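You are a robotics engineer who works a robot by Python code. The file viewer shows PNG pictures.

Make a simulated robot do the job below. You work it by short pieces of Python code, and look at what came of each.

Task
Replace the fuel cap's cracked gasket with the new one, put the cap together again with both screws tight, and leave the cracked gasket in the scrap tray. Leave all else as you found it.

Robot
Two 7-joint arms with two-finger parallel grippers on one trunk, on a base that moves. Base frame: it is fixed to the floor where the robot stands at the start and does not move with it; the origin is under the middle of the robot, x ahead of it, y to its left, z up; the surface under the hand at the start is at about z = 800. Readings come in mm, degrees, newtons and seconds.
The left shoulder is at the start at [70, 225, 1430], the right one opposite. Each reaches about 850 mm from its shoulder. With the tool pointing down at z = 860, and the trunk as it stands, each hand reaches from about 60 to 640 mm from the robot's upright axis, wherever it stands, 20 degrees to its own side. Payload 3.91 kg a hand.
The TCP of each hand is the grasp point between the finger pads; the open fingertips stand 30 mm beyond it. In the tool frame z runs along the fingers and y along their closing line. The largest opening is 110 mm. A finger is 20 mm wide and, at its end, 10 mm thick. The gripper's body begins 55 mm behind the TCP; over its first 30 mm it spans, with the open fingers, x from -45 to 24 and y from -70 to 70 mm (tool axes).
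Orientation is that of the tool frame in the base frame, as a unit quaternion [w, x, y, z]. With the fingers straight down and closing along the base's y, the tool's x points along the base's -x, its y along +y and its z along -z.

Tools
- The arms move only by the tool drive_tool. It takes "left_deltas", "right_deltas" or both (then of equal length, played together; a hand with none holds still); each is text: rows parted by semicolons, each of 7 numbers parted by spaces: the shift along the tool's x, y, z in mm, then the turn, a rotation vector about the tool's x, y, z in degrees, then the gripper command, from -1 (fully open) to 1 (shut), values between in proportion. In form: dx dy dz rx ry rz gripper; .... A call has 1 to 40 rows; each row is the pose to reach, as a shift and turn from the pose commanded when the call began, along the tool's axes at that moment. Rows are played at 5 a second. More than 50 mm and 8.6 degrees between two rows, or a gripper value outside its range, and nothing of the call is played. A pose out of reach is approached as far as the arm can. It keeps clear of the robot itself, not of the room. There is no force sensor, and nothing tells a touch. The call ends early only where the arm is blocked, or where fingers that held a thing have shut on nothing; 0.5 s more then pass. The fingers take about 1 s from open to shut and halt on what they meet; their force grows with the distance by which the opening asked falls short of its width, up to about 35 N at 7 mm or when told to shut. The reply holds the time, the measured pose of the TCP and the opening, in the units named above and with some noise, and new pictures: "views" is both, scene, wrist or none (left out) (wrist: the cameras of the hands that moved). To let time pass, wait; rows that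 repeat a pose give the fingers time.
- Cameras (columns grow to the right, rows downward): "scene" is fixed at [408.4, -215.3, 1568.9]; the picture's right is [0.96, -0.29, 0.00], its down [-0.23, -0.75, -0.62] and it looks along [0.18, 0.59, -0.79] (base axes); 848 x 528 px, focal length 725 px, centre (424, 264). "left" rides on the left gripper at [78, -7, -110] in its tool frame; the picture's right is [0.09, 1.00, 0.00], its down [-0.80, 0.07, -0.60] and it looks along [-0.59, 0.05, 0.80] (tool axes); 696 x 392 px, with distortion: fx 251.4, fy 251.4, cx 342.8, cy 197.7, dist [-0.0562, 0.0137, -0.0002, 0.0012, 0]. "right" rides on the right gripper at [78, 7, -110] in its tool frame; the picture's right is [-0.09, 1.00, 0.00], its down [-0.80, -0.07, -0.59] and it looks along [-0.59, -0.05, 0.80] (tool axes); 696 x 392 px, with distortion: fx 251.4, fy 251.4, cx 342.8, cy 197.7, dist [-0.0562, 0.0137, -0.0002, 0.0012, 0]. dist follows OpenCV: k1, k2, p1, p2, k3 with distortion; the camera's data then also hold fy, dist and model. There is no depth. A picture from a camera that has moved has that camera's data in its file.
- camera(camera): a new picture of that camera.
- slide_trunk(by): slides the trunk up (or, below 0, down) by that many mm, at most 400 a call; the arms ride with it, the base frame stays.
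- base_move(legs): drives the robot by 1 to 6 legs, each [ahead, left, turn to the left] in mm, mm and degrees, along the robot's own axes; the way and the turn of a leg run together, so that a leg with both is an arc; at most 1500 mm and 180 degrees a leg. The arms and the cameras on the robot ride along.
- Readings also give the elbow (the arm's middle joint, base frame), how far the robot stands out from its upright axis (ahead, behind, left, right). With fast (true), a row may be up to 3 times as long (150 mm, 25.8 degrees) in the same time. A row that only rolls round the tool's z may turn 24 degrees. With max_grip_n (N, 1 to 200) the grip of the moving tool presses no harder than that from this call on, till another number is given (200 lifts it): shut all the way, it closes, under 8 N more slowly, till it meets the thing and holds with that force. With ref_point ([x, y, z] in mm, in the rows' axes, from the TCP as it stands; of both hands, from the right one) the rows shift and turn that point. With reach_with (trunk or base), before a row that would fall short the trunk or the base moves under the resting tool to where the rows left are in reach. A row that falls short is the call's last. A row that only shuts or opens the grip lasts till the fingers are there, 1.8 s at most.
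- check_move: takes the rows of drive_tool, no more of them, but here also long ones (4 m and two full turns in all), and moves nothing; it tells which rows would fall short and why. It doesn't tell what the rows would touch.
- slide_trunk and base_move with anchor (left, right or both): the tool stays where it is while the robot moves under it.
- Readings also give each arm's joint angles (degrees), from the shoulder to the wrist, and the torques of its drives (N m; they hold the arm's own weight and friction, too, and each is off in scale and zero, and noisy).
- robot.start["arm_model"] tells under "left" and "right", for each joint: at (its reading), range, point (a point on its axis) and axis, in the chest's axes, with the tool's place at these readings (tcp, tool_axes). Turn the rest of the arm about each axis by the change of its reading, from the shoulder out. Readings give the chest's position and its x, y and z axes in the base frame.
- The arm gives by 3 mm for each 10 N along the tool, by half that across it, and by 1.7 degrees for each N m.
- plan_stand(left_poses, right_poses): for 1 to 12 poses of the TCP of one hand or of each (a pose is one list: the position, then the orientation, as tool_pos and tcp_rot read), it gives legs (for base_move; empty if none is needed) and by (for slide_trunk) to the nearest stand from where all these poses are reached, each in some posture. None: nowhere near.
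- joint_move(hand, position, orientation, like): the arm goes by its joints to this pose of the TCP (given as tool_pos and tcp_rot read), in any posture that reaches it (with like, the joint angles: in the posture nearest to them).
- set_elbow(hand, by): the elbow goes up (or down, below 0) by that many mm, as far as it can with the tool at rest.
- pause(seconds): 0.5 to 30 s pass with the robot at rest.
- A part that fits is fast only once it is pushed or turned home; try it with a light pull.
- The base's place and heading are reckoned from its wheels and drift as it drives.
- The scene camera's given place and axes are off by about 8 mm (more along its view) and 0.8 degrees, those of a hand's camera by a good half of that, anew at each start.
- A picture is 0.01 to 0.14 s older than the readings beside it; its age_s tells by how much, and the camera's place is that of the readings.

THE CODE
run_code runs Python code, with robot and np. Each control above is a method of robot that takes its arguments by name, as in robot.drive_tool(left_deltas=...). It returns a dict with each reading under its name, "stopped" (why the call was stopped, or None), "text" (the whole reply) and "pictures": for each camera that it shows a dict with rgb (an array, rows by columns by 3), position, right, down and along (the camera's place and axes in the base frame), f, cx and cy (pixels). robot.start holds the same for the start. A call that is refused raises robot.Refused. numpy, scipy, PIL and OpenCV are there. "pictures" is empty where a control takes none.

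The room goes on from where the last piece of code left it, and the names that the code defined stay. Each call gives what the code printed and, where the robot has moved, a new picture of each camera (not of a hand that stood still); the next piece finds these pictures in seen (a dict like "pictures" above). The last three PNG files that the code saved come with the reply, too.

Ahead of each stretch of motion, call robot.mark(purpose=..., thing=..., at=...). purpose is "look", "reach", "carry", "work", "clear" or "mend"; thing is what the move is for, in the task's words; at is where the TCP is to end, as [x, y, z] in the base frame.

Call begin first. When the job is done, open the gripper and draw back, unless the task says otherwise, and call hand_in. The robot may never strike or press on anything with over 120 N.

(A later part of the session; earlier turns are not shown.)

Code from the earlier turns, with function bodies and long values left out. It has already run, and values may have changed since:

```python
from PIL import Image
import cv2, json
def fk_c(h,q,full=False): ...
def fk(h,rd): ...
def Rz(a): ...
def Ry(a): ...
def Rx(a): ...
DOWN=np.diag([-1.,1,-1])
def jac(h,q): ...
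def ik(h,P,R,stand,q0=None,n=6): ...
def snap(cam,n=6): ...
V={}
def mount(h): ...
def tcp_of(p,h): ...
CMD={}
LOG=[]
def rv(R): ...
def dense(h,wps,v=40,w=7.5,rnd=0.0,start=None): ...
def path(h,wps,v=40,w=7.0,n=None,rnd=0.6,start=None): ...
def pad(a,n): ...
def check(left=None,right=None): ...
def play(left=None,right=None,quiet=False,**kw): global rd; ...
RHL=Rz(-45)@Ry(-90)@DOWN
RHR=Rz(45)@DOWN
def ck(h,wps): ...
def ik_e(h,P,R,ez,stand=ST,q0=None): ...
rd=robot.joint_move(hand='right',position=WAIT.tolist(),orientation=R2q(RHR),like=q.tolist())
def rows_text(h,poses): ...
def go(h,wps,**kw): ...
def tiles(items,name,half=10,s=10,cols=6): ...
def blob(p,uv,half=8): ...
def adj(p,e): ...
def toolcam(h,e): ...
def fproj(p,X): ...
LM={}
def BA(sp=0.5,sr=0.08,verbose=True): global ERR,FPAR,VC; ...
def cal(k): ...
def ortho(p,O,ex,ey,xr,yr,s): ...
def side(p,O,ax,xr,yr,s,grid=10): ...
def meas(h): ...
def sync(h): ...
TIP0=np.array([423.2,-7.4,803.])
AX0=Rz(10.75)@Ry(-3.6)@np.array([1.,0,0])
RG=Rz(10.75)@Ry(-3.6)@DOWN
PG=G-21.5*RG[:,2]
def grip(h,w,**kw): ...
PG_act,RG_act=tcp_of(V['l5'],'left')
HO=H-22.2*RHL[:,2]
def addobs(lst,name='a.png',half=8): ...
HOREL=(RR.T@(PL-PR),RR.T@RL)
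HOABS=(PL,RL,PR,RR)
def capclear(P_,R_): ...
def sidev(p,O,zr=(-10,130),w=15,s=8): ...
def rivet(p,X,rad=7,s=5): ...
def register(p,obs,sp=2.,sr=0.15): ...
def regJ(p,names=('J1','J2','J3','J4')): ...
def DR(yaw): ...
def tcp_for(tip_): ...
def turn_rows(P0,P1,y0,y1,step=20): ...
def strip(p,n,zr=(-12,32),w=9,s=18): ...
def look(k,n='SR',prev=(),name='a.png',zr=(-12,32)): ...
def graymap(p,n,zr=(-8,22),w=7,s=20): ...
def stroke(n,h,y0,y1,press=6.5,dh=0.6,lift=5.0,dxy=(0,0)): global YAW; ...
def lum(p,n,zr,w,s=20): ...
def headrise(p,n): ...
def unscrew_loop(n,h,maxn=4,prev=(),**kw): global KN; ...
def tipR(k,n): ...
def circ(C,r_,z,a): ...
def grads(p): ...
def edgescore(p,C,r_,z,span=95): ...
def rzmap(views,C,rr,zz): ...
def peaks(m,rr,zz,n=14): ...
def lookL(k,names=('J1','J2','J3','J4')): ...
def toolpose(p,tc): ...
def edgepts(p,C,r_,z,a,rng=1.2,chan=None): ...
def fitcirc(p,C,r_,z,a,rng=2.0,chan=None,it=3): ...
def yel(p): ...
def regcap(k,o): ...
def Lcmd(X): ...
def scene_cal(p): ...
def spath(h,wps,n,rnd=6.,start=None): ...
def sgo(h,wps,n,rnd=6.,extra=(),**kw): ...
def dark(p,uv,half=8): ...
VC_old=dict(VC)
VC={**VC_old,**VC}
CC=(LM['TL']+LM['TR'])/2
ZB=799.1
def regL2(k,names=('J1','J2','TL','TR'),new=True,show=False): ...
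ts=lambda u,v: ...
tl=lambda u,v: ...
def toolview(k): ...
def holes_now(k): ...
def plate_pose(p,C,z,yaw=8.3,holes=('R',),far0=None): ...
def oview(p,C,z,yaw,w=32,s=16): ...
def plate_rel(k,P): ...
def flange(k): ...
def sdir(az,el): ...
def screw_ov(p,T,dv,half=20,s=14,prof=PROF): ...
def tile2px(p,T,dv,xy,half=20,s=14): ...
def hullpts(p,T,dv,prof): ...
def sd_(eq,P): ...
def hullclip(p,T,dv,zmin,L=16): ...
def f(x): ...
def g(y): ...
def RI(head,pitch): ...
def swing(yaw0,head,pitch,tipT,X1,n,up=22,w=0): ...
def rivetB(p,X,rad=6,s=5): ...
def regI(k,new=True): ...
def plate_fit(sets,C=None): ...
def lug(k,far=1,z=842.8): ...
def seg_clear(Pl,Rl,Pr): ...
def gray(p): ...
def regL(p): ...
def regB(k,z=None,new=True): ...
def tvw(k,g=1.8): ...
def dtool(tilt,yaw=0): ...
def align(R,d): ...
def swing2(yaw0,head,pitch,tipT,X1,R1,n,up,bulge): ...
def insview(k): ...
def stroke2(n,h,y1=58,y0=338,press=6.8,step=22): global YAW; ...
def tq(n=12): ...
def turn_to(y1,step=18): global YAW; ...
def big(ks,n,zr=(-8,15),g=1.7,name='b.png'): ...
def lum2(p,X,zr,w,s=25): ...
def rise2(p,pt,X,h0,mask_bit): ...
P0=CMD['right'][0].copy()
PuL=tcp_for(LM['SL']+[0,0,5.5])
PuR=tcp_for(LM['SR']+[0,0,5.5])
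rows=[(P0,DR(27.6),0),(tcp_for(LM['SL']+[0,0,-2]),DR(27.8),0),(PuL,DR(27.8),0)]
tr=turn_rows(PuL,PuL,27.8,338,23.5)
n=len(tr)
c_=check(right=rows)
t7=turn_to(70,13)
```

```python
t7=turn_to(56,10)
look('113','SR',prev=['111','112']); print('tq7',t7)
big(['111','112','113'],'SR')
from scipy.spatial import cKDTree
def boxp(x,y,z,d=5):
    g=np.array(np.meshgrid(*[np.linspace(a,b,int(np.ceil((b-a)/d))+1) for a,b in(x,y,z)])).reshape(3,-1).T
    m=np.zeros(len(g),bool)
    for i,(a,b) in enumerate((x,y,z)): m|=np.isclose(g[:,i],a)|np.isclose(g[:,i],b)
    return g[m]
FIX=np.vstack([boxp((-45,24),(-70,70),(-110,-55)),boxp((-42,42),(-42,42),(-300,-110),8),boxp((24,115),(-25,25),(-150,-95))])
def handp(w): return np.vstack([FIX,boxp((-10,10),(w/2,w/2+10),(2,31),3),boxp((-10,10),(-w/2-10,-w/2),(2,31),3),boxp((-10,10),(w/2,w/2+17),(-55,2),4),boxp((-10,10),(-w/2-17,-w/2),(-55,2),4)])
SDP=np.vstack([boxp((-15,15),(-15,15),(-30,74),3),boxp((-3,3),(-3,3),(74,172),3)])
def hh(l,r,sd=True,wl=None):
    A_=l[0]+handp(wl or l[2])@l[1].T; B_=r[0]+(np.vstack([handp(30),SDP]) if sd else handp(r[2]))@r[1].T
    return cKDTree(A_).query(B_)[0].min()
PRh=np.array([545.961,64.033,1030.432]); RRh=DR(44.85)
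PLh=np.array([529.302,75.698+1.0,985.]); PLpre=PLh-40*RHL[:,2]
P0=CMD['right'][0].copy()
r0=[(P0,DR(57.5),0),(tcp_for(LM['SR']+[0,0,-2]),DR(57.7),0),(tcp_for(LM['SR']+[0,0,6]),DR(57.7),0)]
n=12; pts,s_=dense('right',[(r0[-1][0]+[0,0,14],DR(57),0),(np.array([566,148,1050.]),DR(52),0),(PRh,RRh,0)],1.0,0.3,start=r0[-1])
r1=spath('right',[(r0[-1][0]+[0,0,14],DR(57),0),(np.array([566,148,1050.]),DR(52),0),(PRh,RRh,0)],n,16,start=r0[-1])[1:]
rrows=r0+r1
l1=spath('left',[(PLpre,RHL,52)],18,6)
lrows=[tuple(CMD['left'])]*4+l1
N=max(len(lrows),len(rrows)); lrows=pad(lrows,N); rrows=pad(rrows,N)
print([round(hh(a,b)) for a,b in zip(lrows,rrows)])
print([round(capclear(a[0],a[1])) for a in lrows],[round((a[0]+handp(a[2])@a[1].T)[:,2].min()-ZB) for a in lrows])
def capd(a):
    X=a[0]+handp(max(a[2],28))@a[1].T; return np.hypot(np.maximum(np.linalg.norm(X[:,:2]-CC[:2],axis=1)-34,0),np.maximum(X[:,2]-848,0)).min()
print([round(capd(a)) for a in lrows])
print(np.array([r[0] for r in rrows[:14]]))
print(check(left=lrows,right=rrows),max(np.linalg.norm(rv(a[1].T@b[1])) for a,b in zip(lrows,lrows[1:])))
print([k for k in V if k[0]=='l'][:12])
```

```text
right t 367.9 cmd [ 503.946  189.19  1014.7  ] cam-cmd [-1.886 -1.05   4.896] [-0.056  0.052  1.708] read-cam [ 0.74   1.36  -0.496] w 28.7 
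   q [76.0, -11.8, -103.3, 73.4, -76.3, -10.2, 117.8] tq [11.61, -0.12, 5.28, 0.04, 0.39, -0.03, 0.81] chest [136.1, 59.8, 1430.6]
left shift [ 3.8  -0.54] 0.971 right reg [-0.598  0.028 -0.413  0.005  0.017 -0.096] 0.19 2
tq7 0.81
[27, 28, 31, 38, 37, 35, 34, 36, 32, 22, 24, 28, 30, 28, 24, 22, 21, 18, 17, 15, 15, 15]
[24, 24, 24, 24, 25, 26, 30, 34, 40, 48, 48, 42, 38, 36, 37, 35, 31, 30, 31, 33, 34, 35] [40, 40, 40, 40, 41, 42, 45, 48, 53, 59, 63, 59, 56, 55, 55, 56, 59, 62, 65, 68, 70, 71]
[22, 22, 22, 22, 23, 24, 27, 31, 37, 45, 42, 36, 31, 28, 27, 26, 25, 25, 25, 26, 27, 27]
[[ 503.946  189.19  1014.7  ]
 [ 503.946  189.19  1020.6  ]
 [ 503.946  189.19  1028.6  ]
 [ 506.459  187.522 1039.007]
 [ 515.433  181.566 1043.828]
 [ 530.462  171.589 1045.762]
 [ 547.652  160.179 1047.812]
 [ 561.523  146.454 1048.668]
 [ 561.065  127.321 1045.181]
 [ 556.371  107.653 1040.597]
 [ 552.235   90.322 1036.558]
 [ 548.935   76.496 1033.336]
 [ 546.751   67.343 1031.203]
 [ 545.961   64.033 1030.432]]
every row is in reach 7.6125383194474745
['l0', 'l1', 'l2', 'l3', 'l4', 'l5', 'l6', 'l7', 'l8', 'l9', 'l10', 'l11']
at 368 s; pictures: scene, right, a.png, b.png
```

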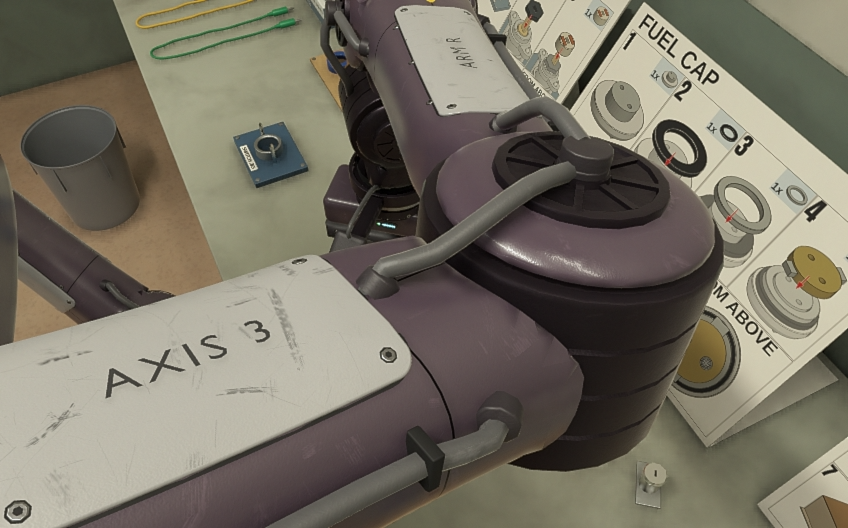

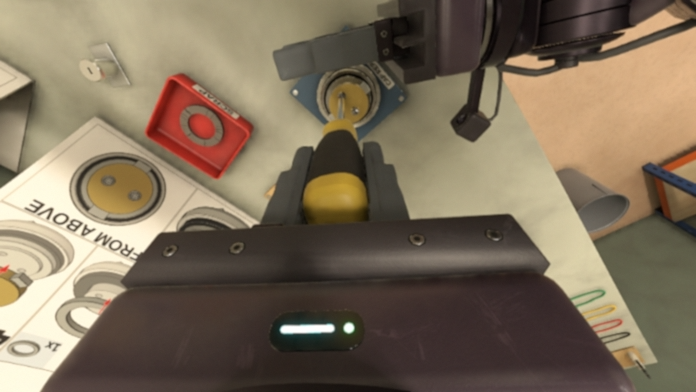

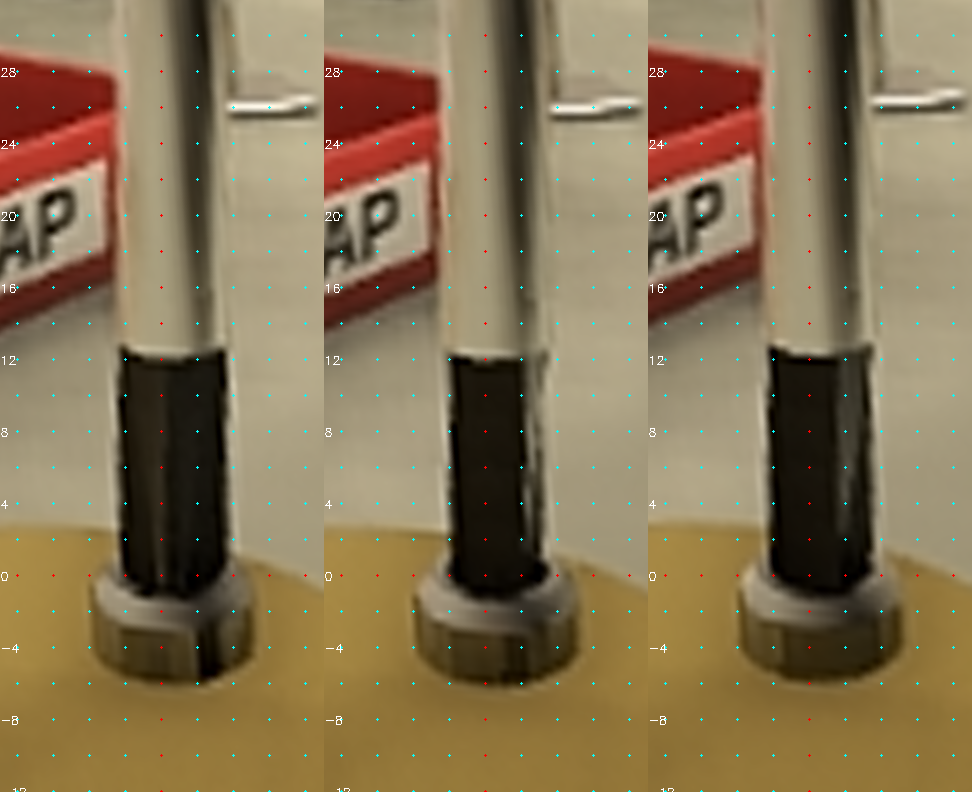

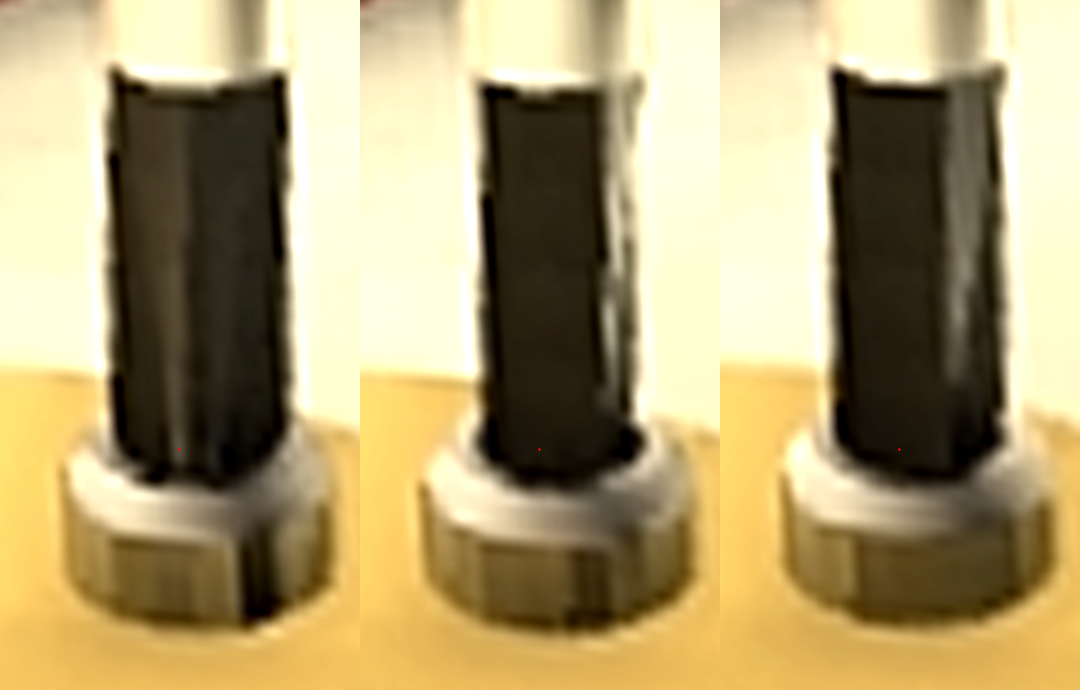

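```python
def sideim(p,C): return np.clip(np.rot90(side(p,[C[0],C[1],847.1],[0,0,1],(-75,25),(-55,55),7,grid=500))[:,::-1].astype(float)*1.3,0,255).astype(np.uint8)
Image.fromarray(np.hstack([sideim(VC_old['l9'],CC),sideim(VC['l113'],CC)])).save('a.png')
Image.fromarray(np.vstack([np.hstack([V[k]['rgb'] for k in ks]) for ks in(('l5','l6'),('l7','l8'))])).save('b.png')
```

```text
at 368 s; pictures: a.png, b.png
```

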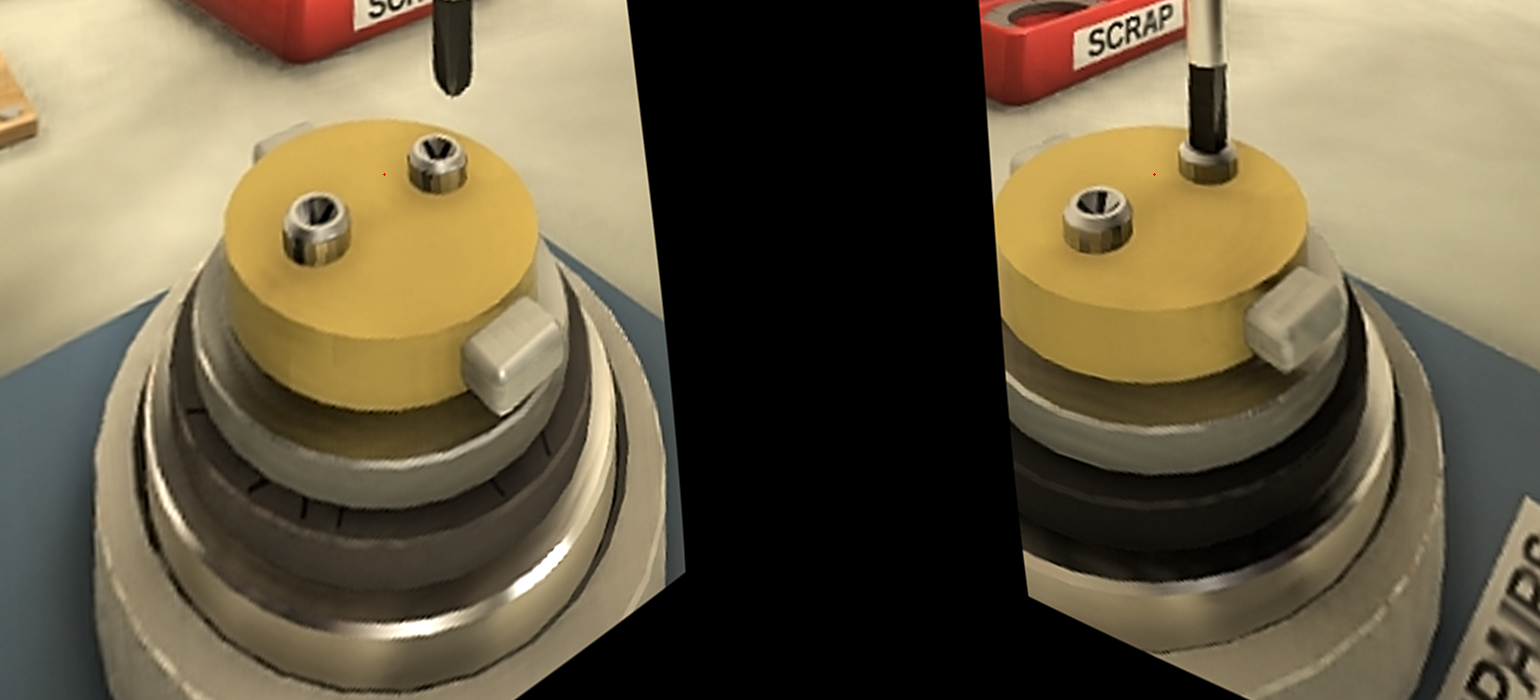

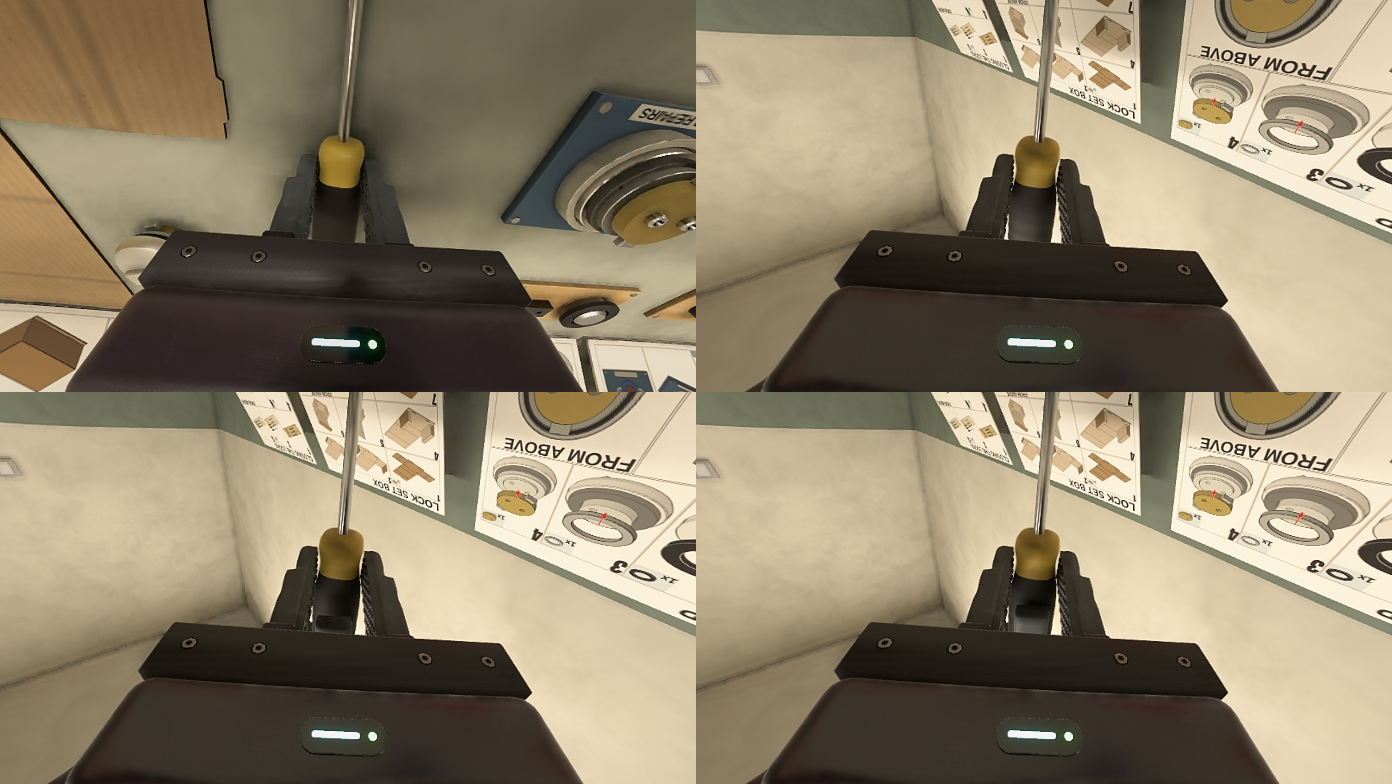

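```python
robot.mark(purpose='carry',thing='screwdriver, back to the left hand',at=[float(x) for x in PRh])
play(left=lrows,right=rrows); YAW=44.85
V['l114']=snap('left',4); V['r114']=snap('right',4)
def ovsd(t,Pax,ez_):
    im=cv2.resize(t['rgb'],None,fx=2,fy=2,interpolation=cv2.INTER_CUBIC)
    for s_ in np.arange(-30,173,4):
        u=fproj(t,Pax+s_*ez_)[0]
        if np.all(np.abs(u)<2000): cv2.circle(im,(int(2*u[0]+1),int(2*u[1]+1)),2 if s_ in(46,74) else 1,(255,0,0),-1)
    return im
t=toolview('l114'); Pl_,Rl_=CMD['left'][:2]
Image.fromarray(ovsd(t,Rl_.T@(PRh-Pl_),Rl_.T@RRh[:,2])).save('a.png')
t=toolview('l8'); Image.fromarray(ovsd(t,np.array([-45.4,0,20.]),np.array([1.,0,0]))).save('b.png')
print(Rl_.T@(PRh-Pl_))
```

```text
left t 373.2 cmd [501.018 104.982 985.   ] cam-cmd [ 0.123 -1.227  0.574] [-0.185  0.042 -0.084] read-cam [ 1.16   1.544 -0.274] w 52.9 
   q [-26.9, 20.4, -20.2, 95.1, -19.9, 28.4, -1.6] tq [1.11, 1.12, 1.97, 6.72, 0.11, 1.23, -0.01] chest [136.6, 59.7, 1430.3]
right t 373.2 cmd [ 545.961   64.033 1030.432] cam-cmd [-0.756 -0.65  -1.142] [-0.094  0.219  0.179] read-cam [0.995 0.017 1.41 ] w 28.7 
   q [86.0, 9.6, -111.0, 92.1, -68.6, -4.5, 127.3] tq [16.06, 0.32, 7.4, 0.14, 0.08, 0.04, -0.04] chest [136.6, 59.7, 1430.3]
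[-45.432   2.824  60.735]
at 373 s; pictures: scene, right, left, a.png, b.png
```

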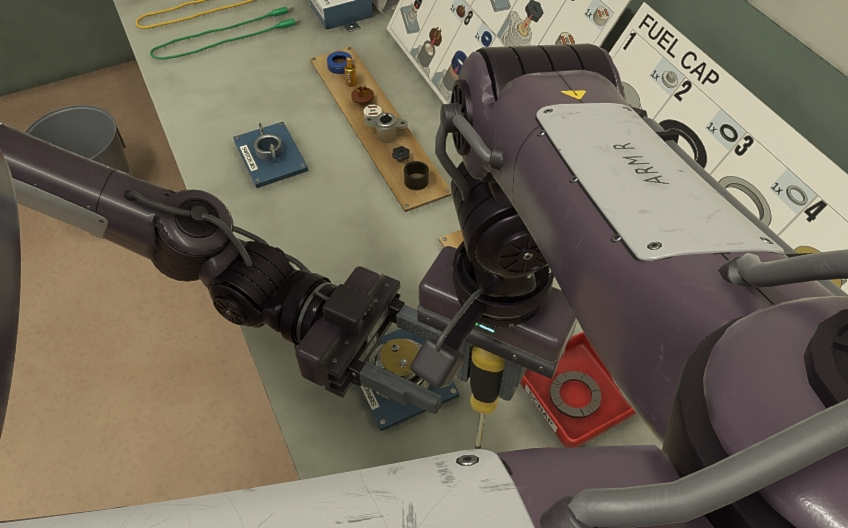

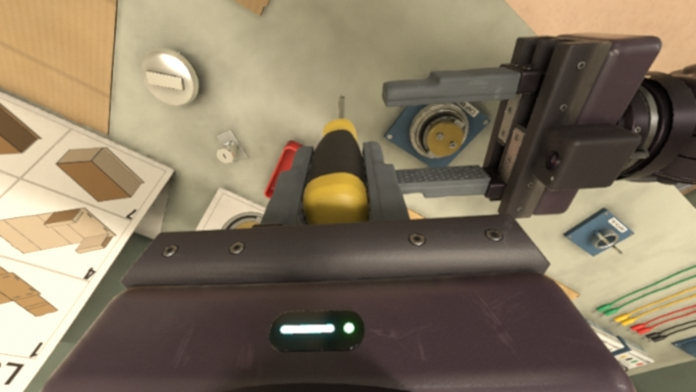

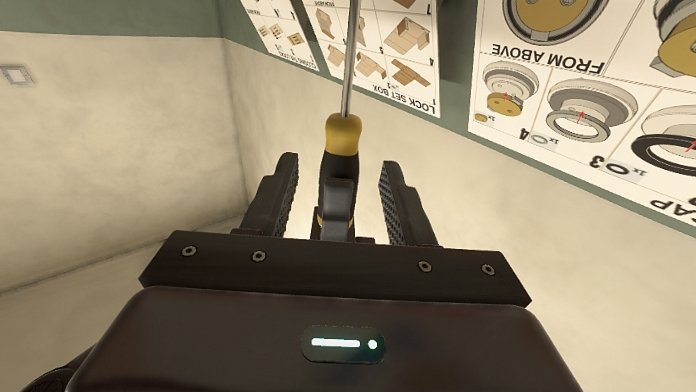

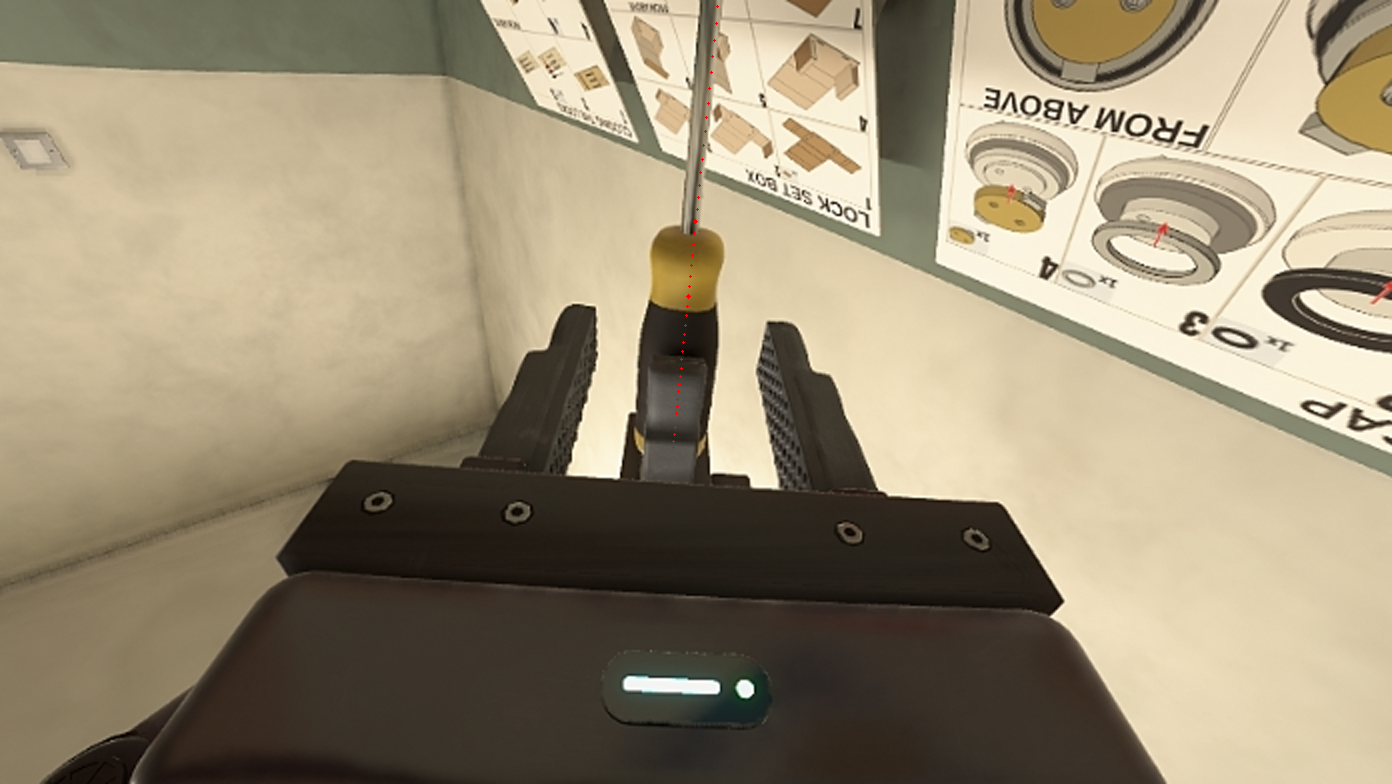

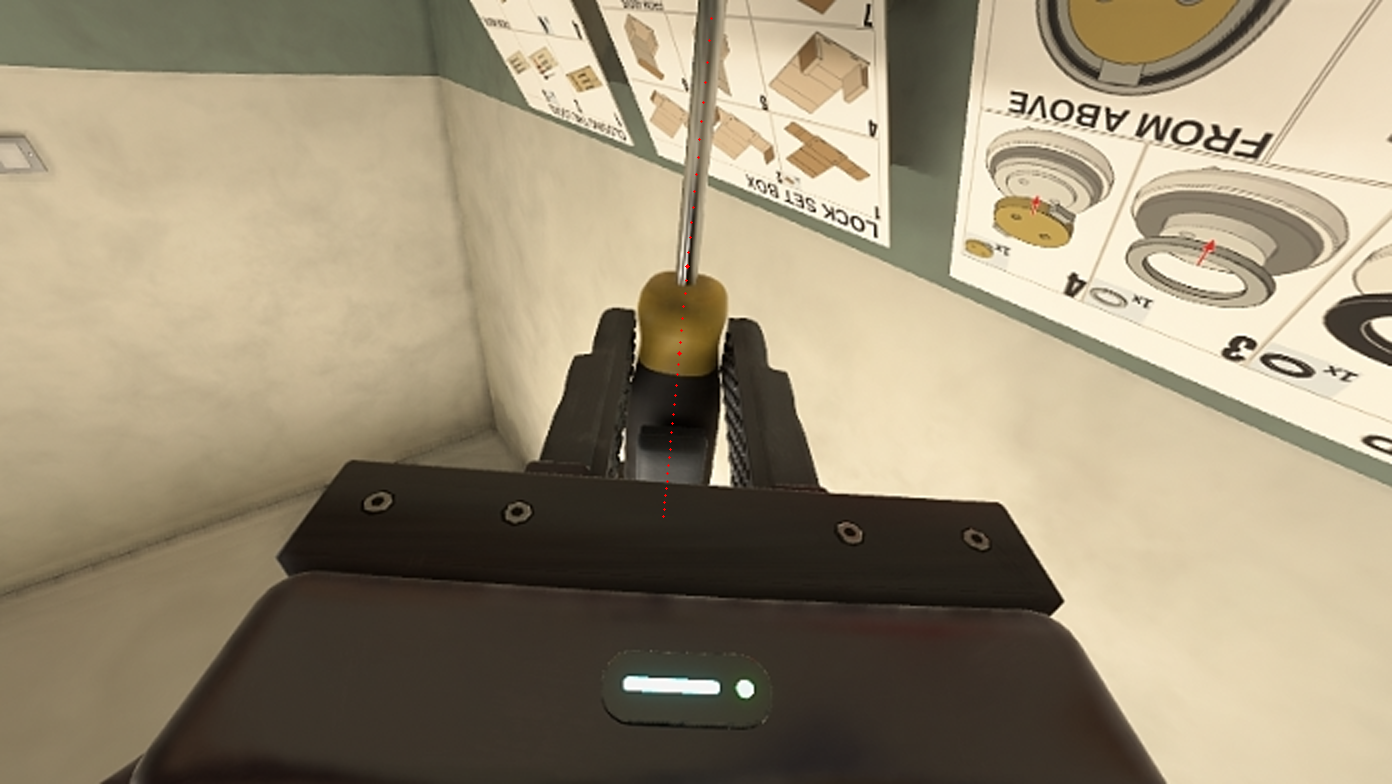

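```python
PLh=PLpre+RHL@[0.7,1.5,40.3]
robot.mark(purpose='reach',thing='screwdriver',at=[float(x) for x in PLh])
sgo('left',[(PLh,RHL,42)],6,3)
V['l115']=snap('left',4); V['r115']=snap('right',4)
Image.fromarray(np.hstack([ovsd(toolview(k),np.array([-45.4,0,20.]),np.array([1.,0,0]))[0:560,480:900] for k in('l8','l115')])).resize((1260,840)).save('a.png')
Image.fromarray(np.hstack([V[k]['rgb'][40:240,250:520] for k in('r8','r115') if k in V])).resize((1350,500),Image.BICUBIC).save('b.png')
```

```text
left t 374.8 cmd [530.575  77.547 984.3  ] cam-cmd [-0.999 -1.749 -0.712] [-0.235  0.077 -0.172] read-cam [1.424 2.103 1.012] w 42.9 
   q [-21.2, 16.7, -22.7, 91.5, -19.6, 25.4, -2.0] tq [2.94, 0.23, 1.7, 6.19, -0.12, 1.45, 0.0] chest [136.8, 59.5, 1430.3]
at 375 s; pictures: scene, left, a.png, b.png
```

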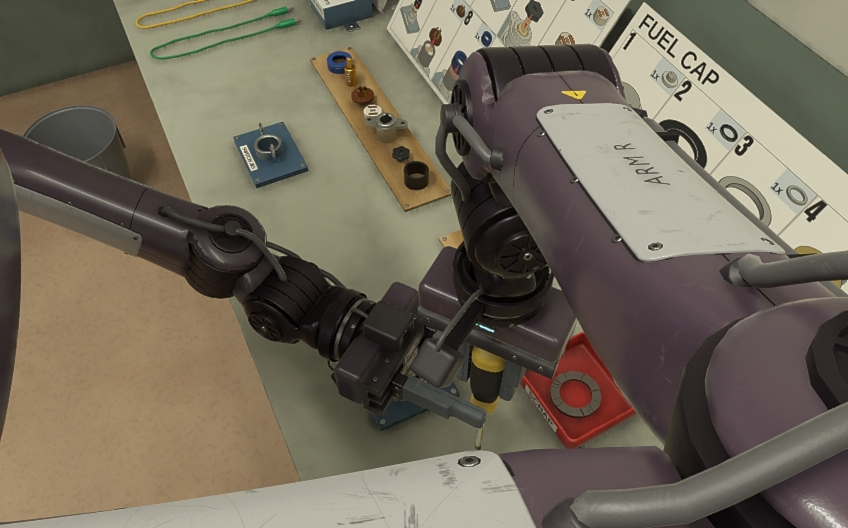

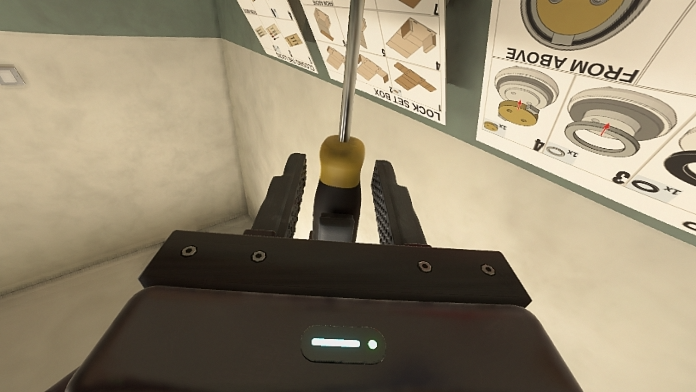

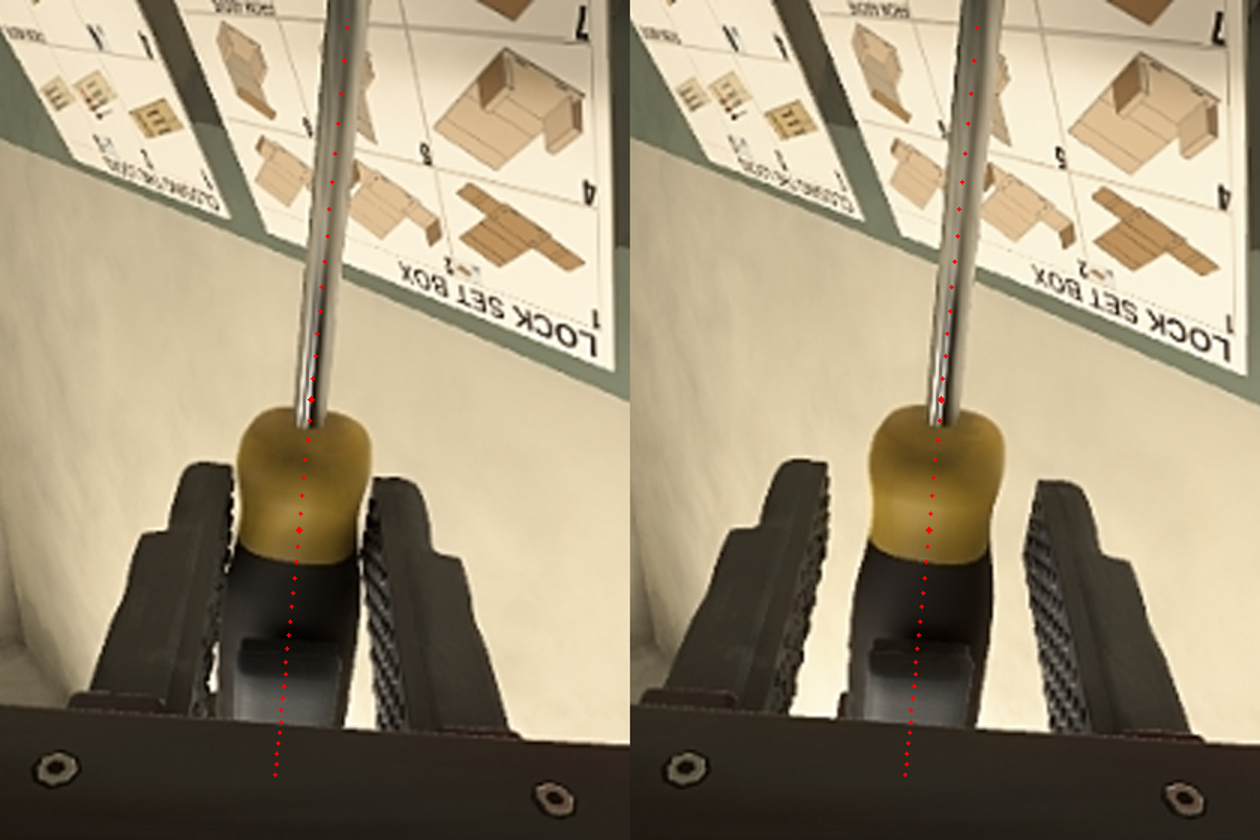

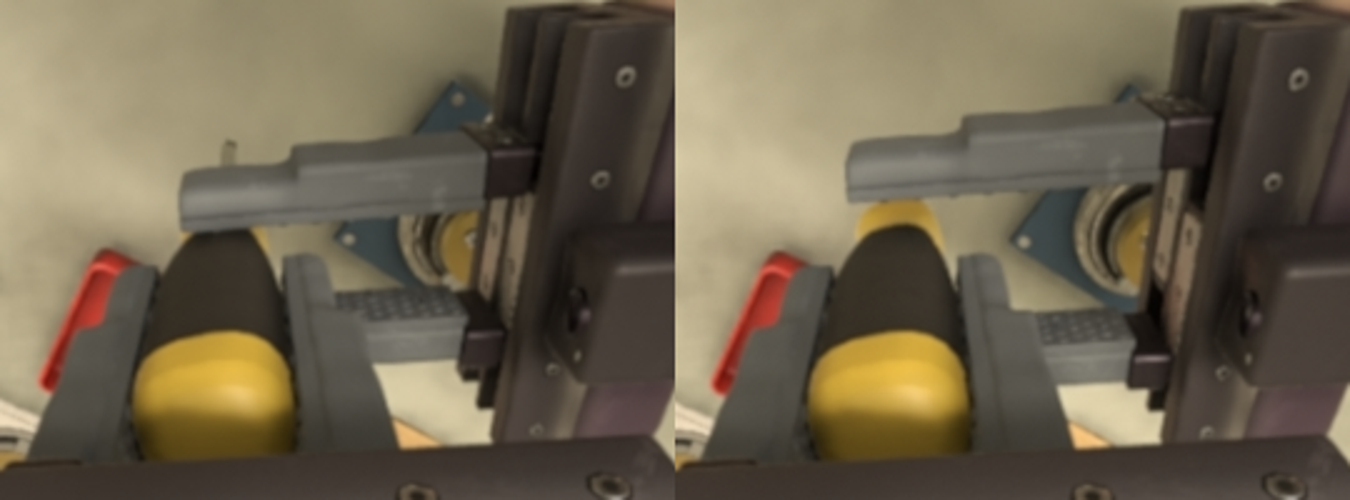

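```python
play(left=[(PLh,RHL,34),(PLh,RHL,0),(PLh,RHL,0)])
PRend=np.array([505,-235,1115.])
r0=[(PRh,RRh,w) for w in(36,44,50,50)]
r1=spath('right',[(PRh+[0,0,88],RRh,50),(PRend,DR(25),50)],15,22,start=r0[-1])
rrows=r0+r1
PD=np.array([544.438,15.618,832.606])
l1=spath('left',[(PD+[-2,6,50],RG,0),(PD+[0,0,6],RG,0)],21,20)
lrows=[tuple(CMD['left'])]*12+l1
N=max(len(lrows),len(rrows)); lrows=pad(lrows,N); rrows=pad(rrows,N)
SDL=np.c_[SDP[:,2]-45.4,SDP[:,1],SDP[:,0]+20]
def hh2(l,r):
    A_=l[0]+np.vstack([handp(29),SDL])@l[1].T; B_=r[0]+handp(max(r[2],31))@r[1].T
    return cKDTree(A_).query(B_)[0].min()
print([round(hh2(a,b)) for a,b in zip(lrows,rrows)])
print([round(capd(a)) for a in l1]); print(np.array([a[0]+a[1]@[126.6,0,20] for a in l1]))
print(check(left=lrows,right=rrows),max(np.linalg.norm(rv(a[1].T@b[1])) for a,b in zip(lrows,lrows[1:])),N)
```

```text
left t 376.1 cmd [530.575  77.547 984.3  ] cam-cmd [-1.082 -1.399 -1.197] [-0.328  0.148 -0.156] read-cam [ 1.407  1.653 -0.203] w 28.5 
   q [-21.2, 16.7, -22.6, 91.4, -19.6, 25.5, -2.0] tq [2.2, 0.04, 1.12, 6.04, -0.12, 1.02, -0.02] chest [136.8, 59.5, 1430.3]
[3, 6, 6, 6, 10, 10, 10, 12, 27, 29, 48, 79, 114, 148, 175, 198, 219, 235, 231, 223, 215, 207, 198, 193, 183, 166, 150, 133, 123, 122, 122, 123, 123]
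[23, 25, 29, 36, 46, 59, 73, 89, 96, 96, 98, 101, 105, 108, 113, 115, 111, 104, 99, 96, 95]
[[543.477  63.499 856.743]
 [539.891  63.731 854.09 ]
 [534.145  63.975 850.17 ]
 [526.427  64.053 845.508]
 [516.979  63.753 840.666]
 [506.118  62.845 836.195]
 [494.252  61.105 832.579]
 [481.877  58.34  830.194]
 [469.541  54.417 829.266]
 [457.804  49.284 829.861]
 [447.182  42.987 831.881]
 [438.092  35.676 835.092]
 [430.811  27.594 839.158]
 [425.442  19.065 843.693]
 [421.914  10.464 848.314]
 [420.015   2.247 851.604]
 [419.944  -2.82  844.909]
 [420.599  -4.896 831.366]
 [421.107  -6.418 820.205]
 [421.427  -7.38  813.154]
 [421.539  -7.715 810.696]]
every row is in reach 8.072202995100346 33
at 376 s; pictures: scene, left
```

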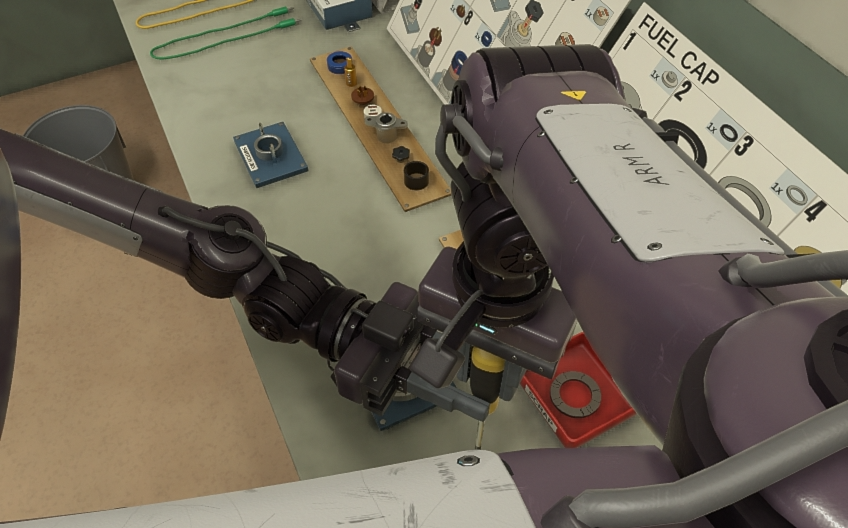

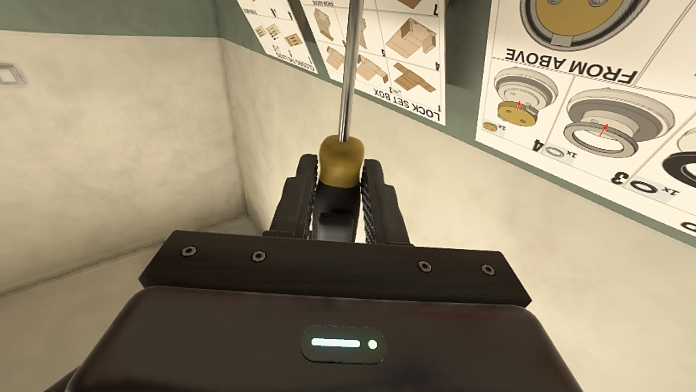

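```python
robot.mark(purpose='carry',thing='screwdriver',at=[float(x) for x in PD])
play(left=lrows,right=rrows)
P,R=regL2('l116',names=('J1','J2','J3','J4'))
P5,R5=regL2('l5',names=('J1','J2','J3','J4'),new=False)
print(P-P5,rv(R@R5.T))
Image.fromarray(np.hstack([ovsd(toolview(k),np.array([-45.4,0,20.]),np.array([1.,0,0]))[0:560,480:900] for k in('l5','l116')])).resize((1260,840)).save('a.png')
```

```text
left t 386.0 cmd [544.438  15.618 838.606] cam-cmd [ 1.119 -1.41  -1.588] [ 0.058 -0.279 -0.371] read-cam [-1.157  0.892  1.282] w 28.5 
   q [9.3, -6.6, -41.2, 64.2, 5.8, -73.0, 46.6] tq [7.94, -6.11, 0.21, 6.41, 0.26, -0.01, -0.03] chest [138.9, 55.5, 1428.8]
right t 386.0 cmd [ 505. -235. 1115.] cam-cmd [-0.572 -0.272  1.497] [-0.053  0.061 -0.113] read-cam [-0.928 -0.028  0.103] w 50.0 
   q [109.1, 69.5, -122.1, 124.1, -74.7, -2.4, 117.4] tq [10.41, -1.2, 6.59, -0.05, 0.12, 0.08, -0.08] chest [138.9, 55.5, 1428.8]
l116 ['J2', 'J4'] res 0.22 tool [543.223  14.265 839.391] rel CC [  41.917 -184.       3.808] rot err [ 0.097 -0.21  -0.394] seen-cmd [-1.215 -1.353  0.785]
l5 ['J2', 'J4'] res 0.07 tool [544.964  15.884 833.841] rel CC [  43.658 -182.381   -1.742] rot err [0.164 0.034 0.095] seen-cmd [ 0.526  0.266 -4.765]
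[-1.742 -1.619  5.55 ] [-0.067 -0.243 -0.489]
at 386 s; pictures: scene, right, left, a.png
```

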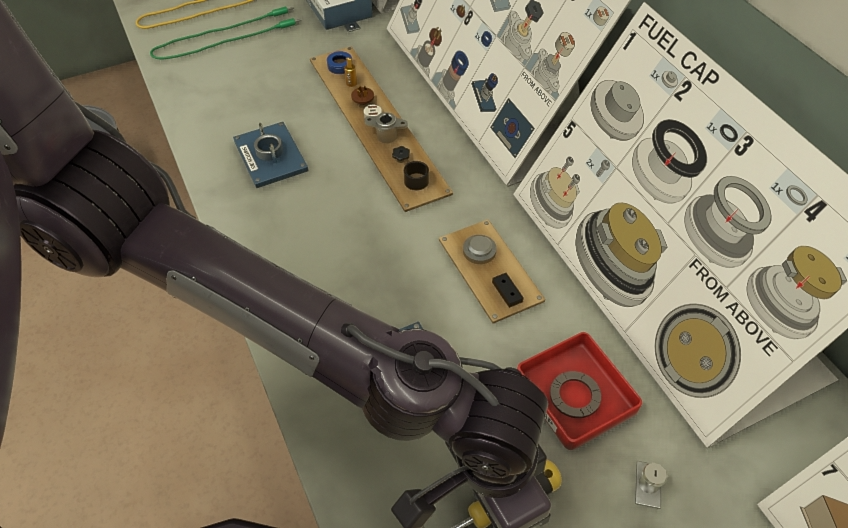

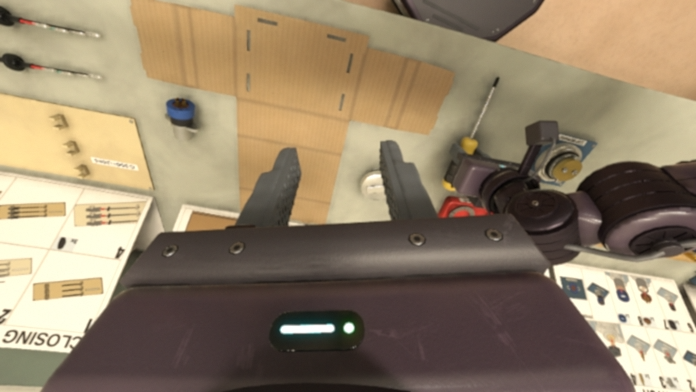

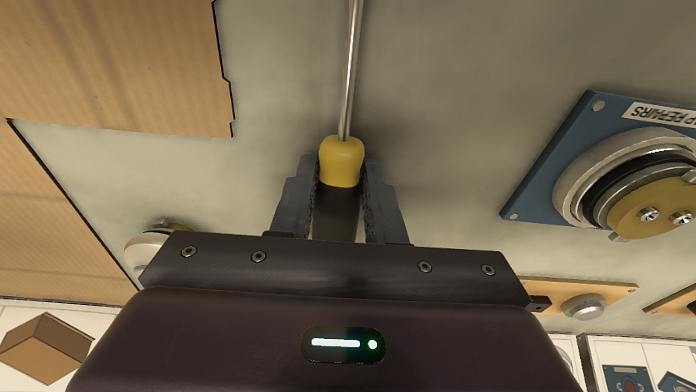

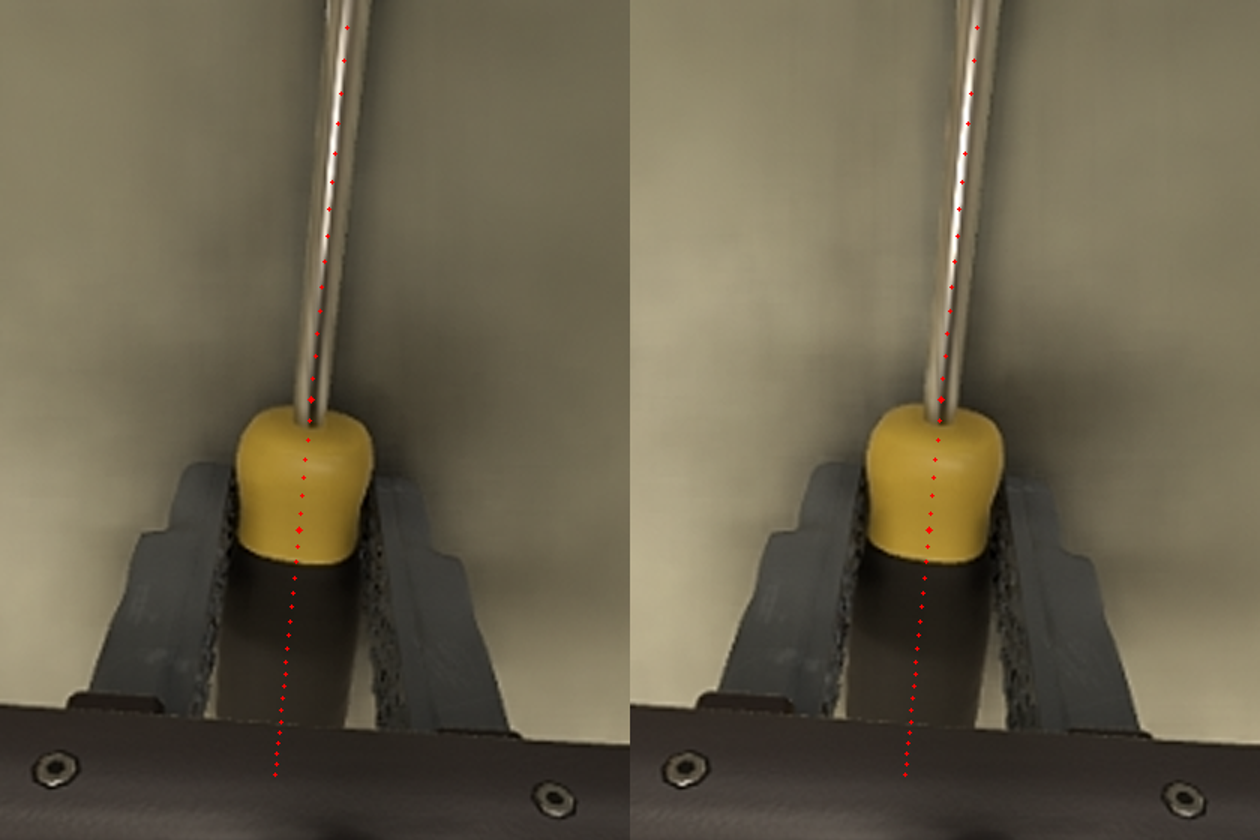

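```python
Pd=CMD['left'][0]+[1.2,1.2,-6.5]; Rd=Rz(0.3)@RG
sgo('left',[(Pd,Rd,0)],4,2)
P,R=regL2('l117',names=('J1','J2','J3','J4')); print(P-P5)
if (P-P5)[2]<0.6 and not rd['stopped']:
    Pend=np.array([470,320,1050.])
    robot.mark(purpose='clear',thing='screwdriver',at=[float(x) for x in Pend])
    r0=[(Pd,Rd,w) for w in(33,38,46,54)]
    rows=r0+spath('left',[(Pd+[-4,0,90],Rd,56),(Pend,Rz(15)@DOWN,56)],17,30,start=r0[-1])
    c_=check(left=rows); print(c_,[round(capd(a)) for a in rows])
    if c_.startswith('every') and min(capd(a) for a in rows)>30:
        play(left=rows)
        V['l118']=snap('left',6); V['r118']=snap('right',6); V['s118']=snap('scene',8)
        Image.fromarray(np.vstack([robot.start['pictures']['scene']['rgb'],V['s118']['rgb']])).resize((1272,1584),Image.BICUBIC).save('a.png')
        Image.fromarray(V['l118']['rgb']).resize((1392,784),Image.BICUBIC).save('b.png')
        Image.fromarray(V['r118']['rgb']).resize((1392,784),Image.BICUBIC).save('c.png')
```

```text
left t 387.2 cmd [545.638  16.818 832.106] cam-cmd [-1.    -1.76   0.941] [ 0.194  0.089 -0.041] read-cam [0.562 3.042 0.553] w 28.5 
   q [9.7, -7.0, -40.8, 62.4, 5.8, -72.0, 46.7] tq [7.56, -6.0, 0.77, 5.93, 0.14, 0.11, -0.03] chest [137.7, 56.2, 1430.0]
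l117 ['J2', 'J4'] res 0.03 tool [544.601  15.682 833.622] rel CC [  43.295 -182.583   -1.961] rot err [ 0.221  0.095 -0.044] seen-cmd [-1.037 -1.136  1.516]
[-0.364 -0.203 -0.218]
every row is in reach [91, 91, 91, 91, 93, 99, 109, 115, 113, 101, 86, 84, 97, 111, 124, 137, 148, 159, 169, 177, 179]
left t 394.1 cmd [ 470.  320. 1050.] cam-cmd [ 0.306  0.029 -0.684] [-0.148  0.09   0.028] read-cam [-0.206  0.971  1.084] w 54.4 
   q [66.7, 69.5, -89.4, 123.9, -76.4, -18.2, 157.2] tq [8.12, 2.05, 9.05, 1.65, 0.03, 0.08, 0.0] chest [138.4, 57.6, 1430.3]
at 394 s; pictures: scene, left, a.png, b.png, c.png
```

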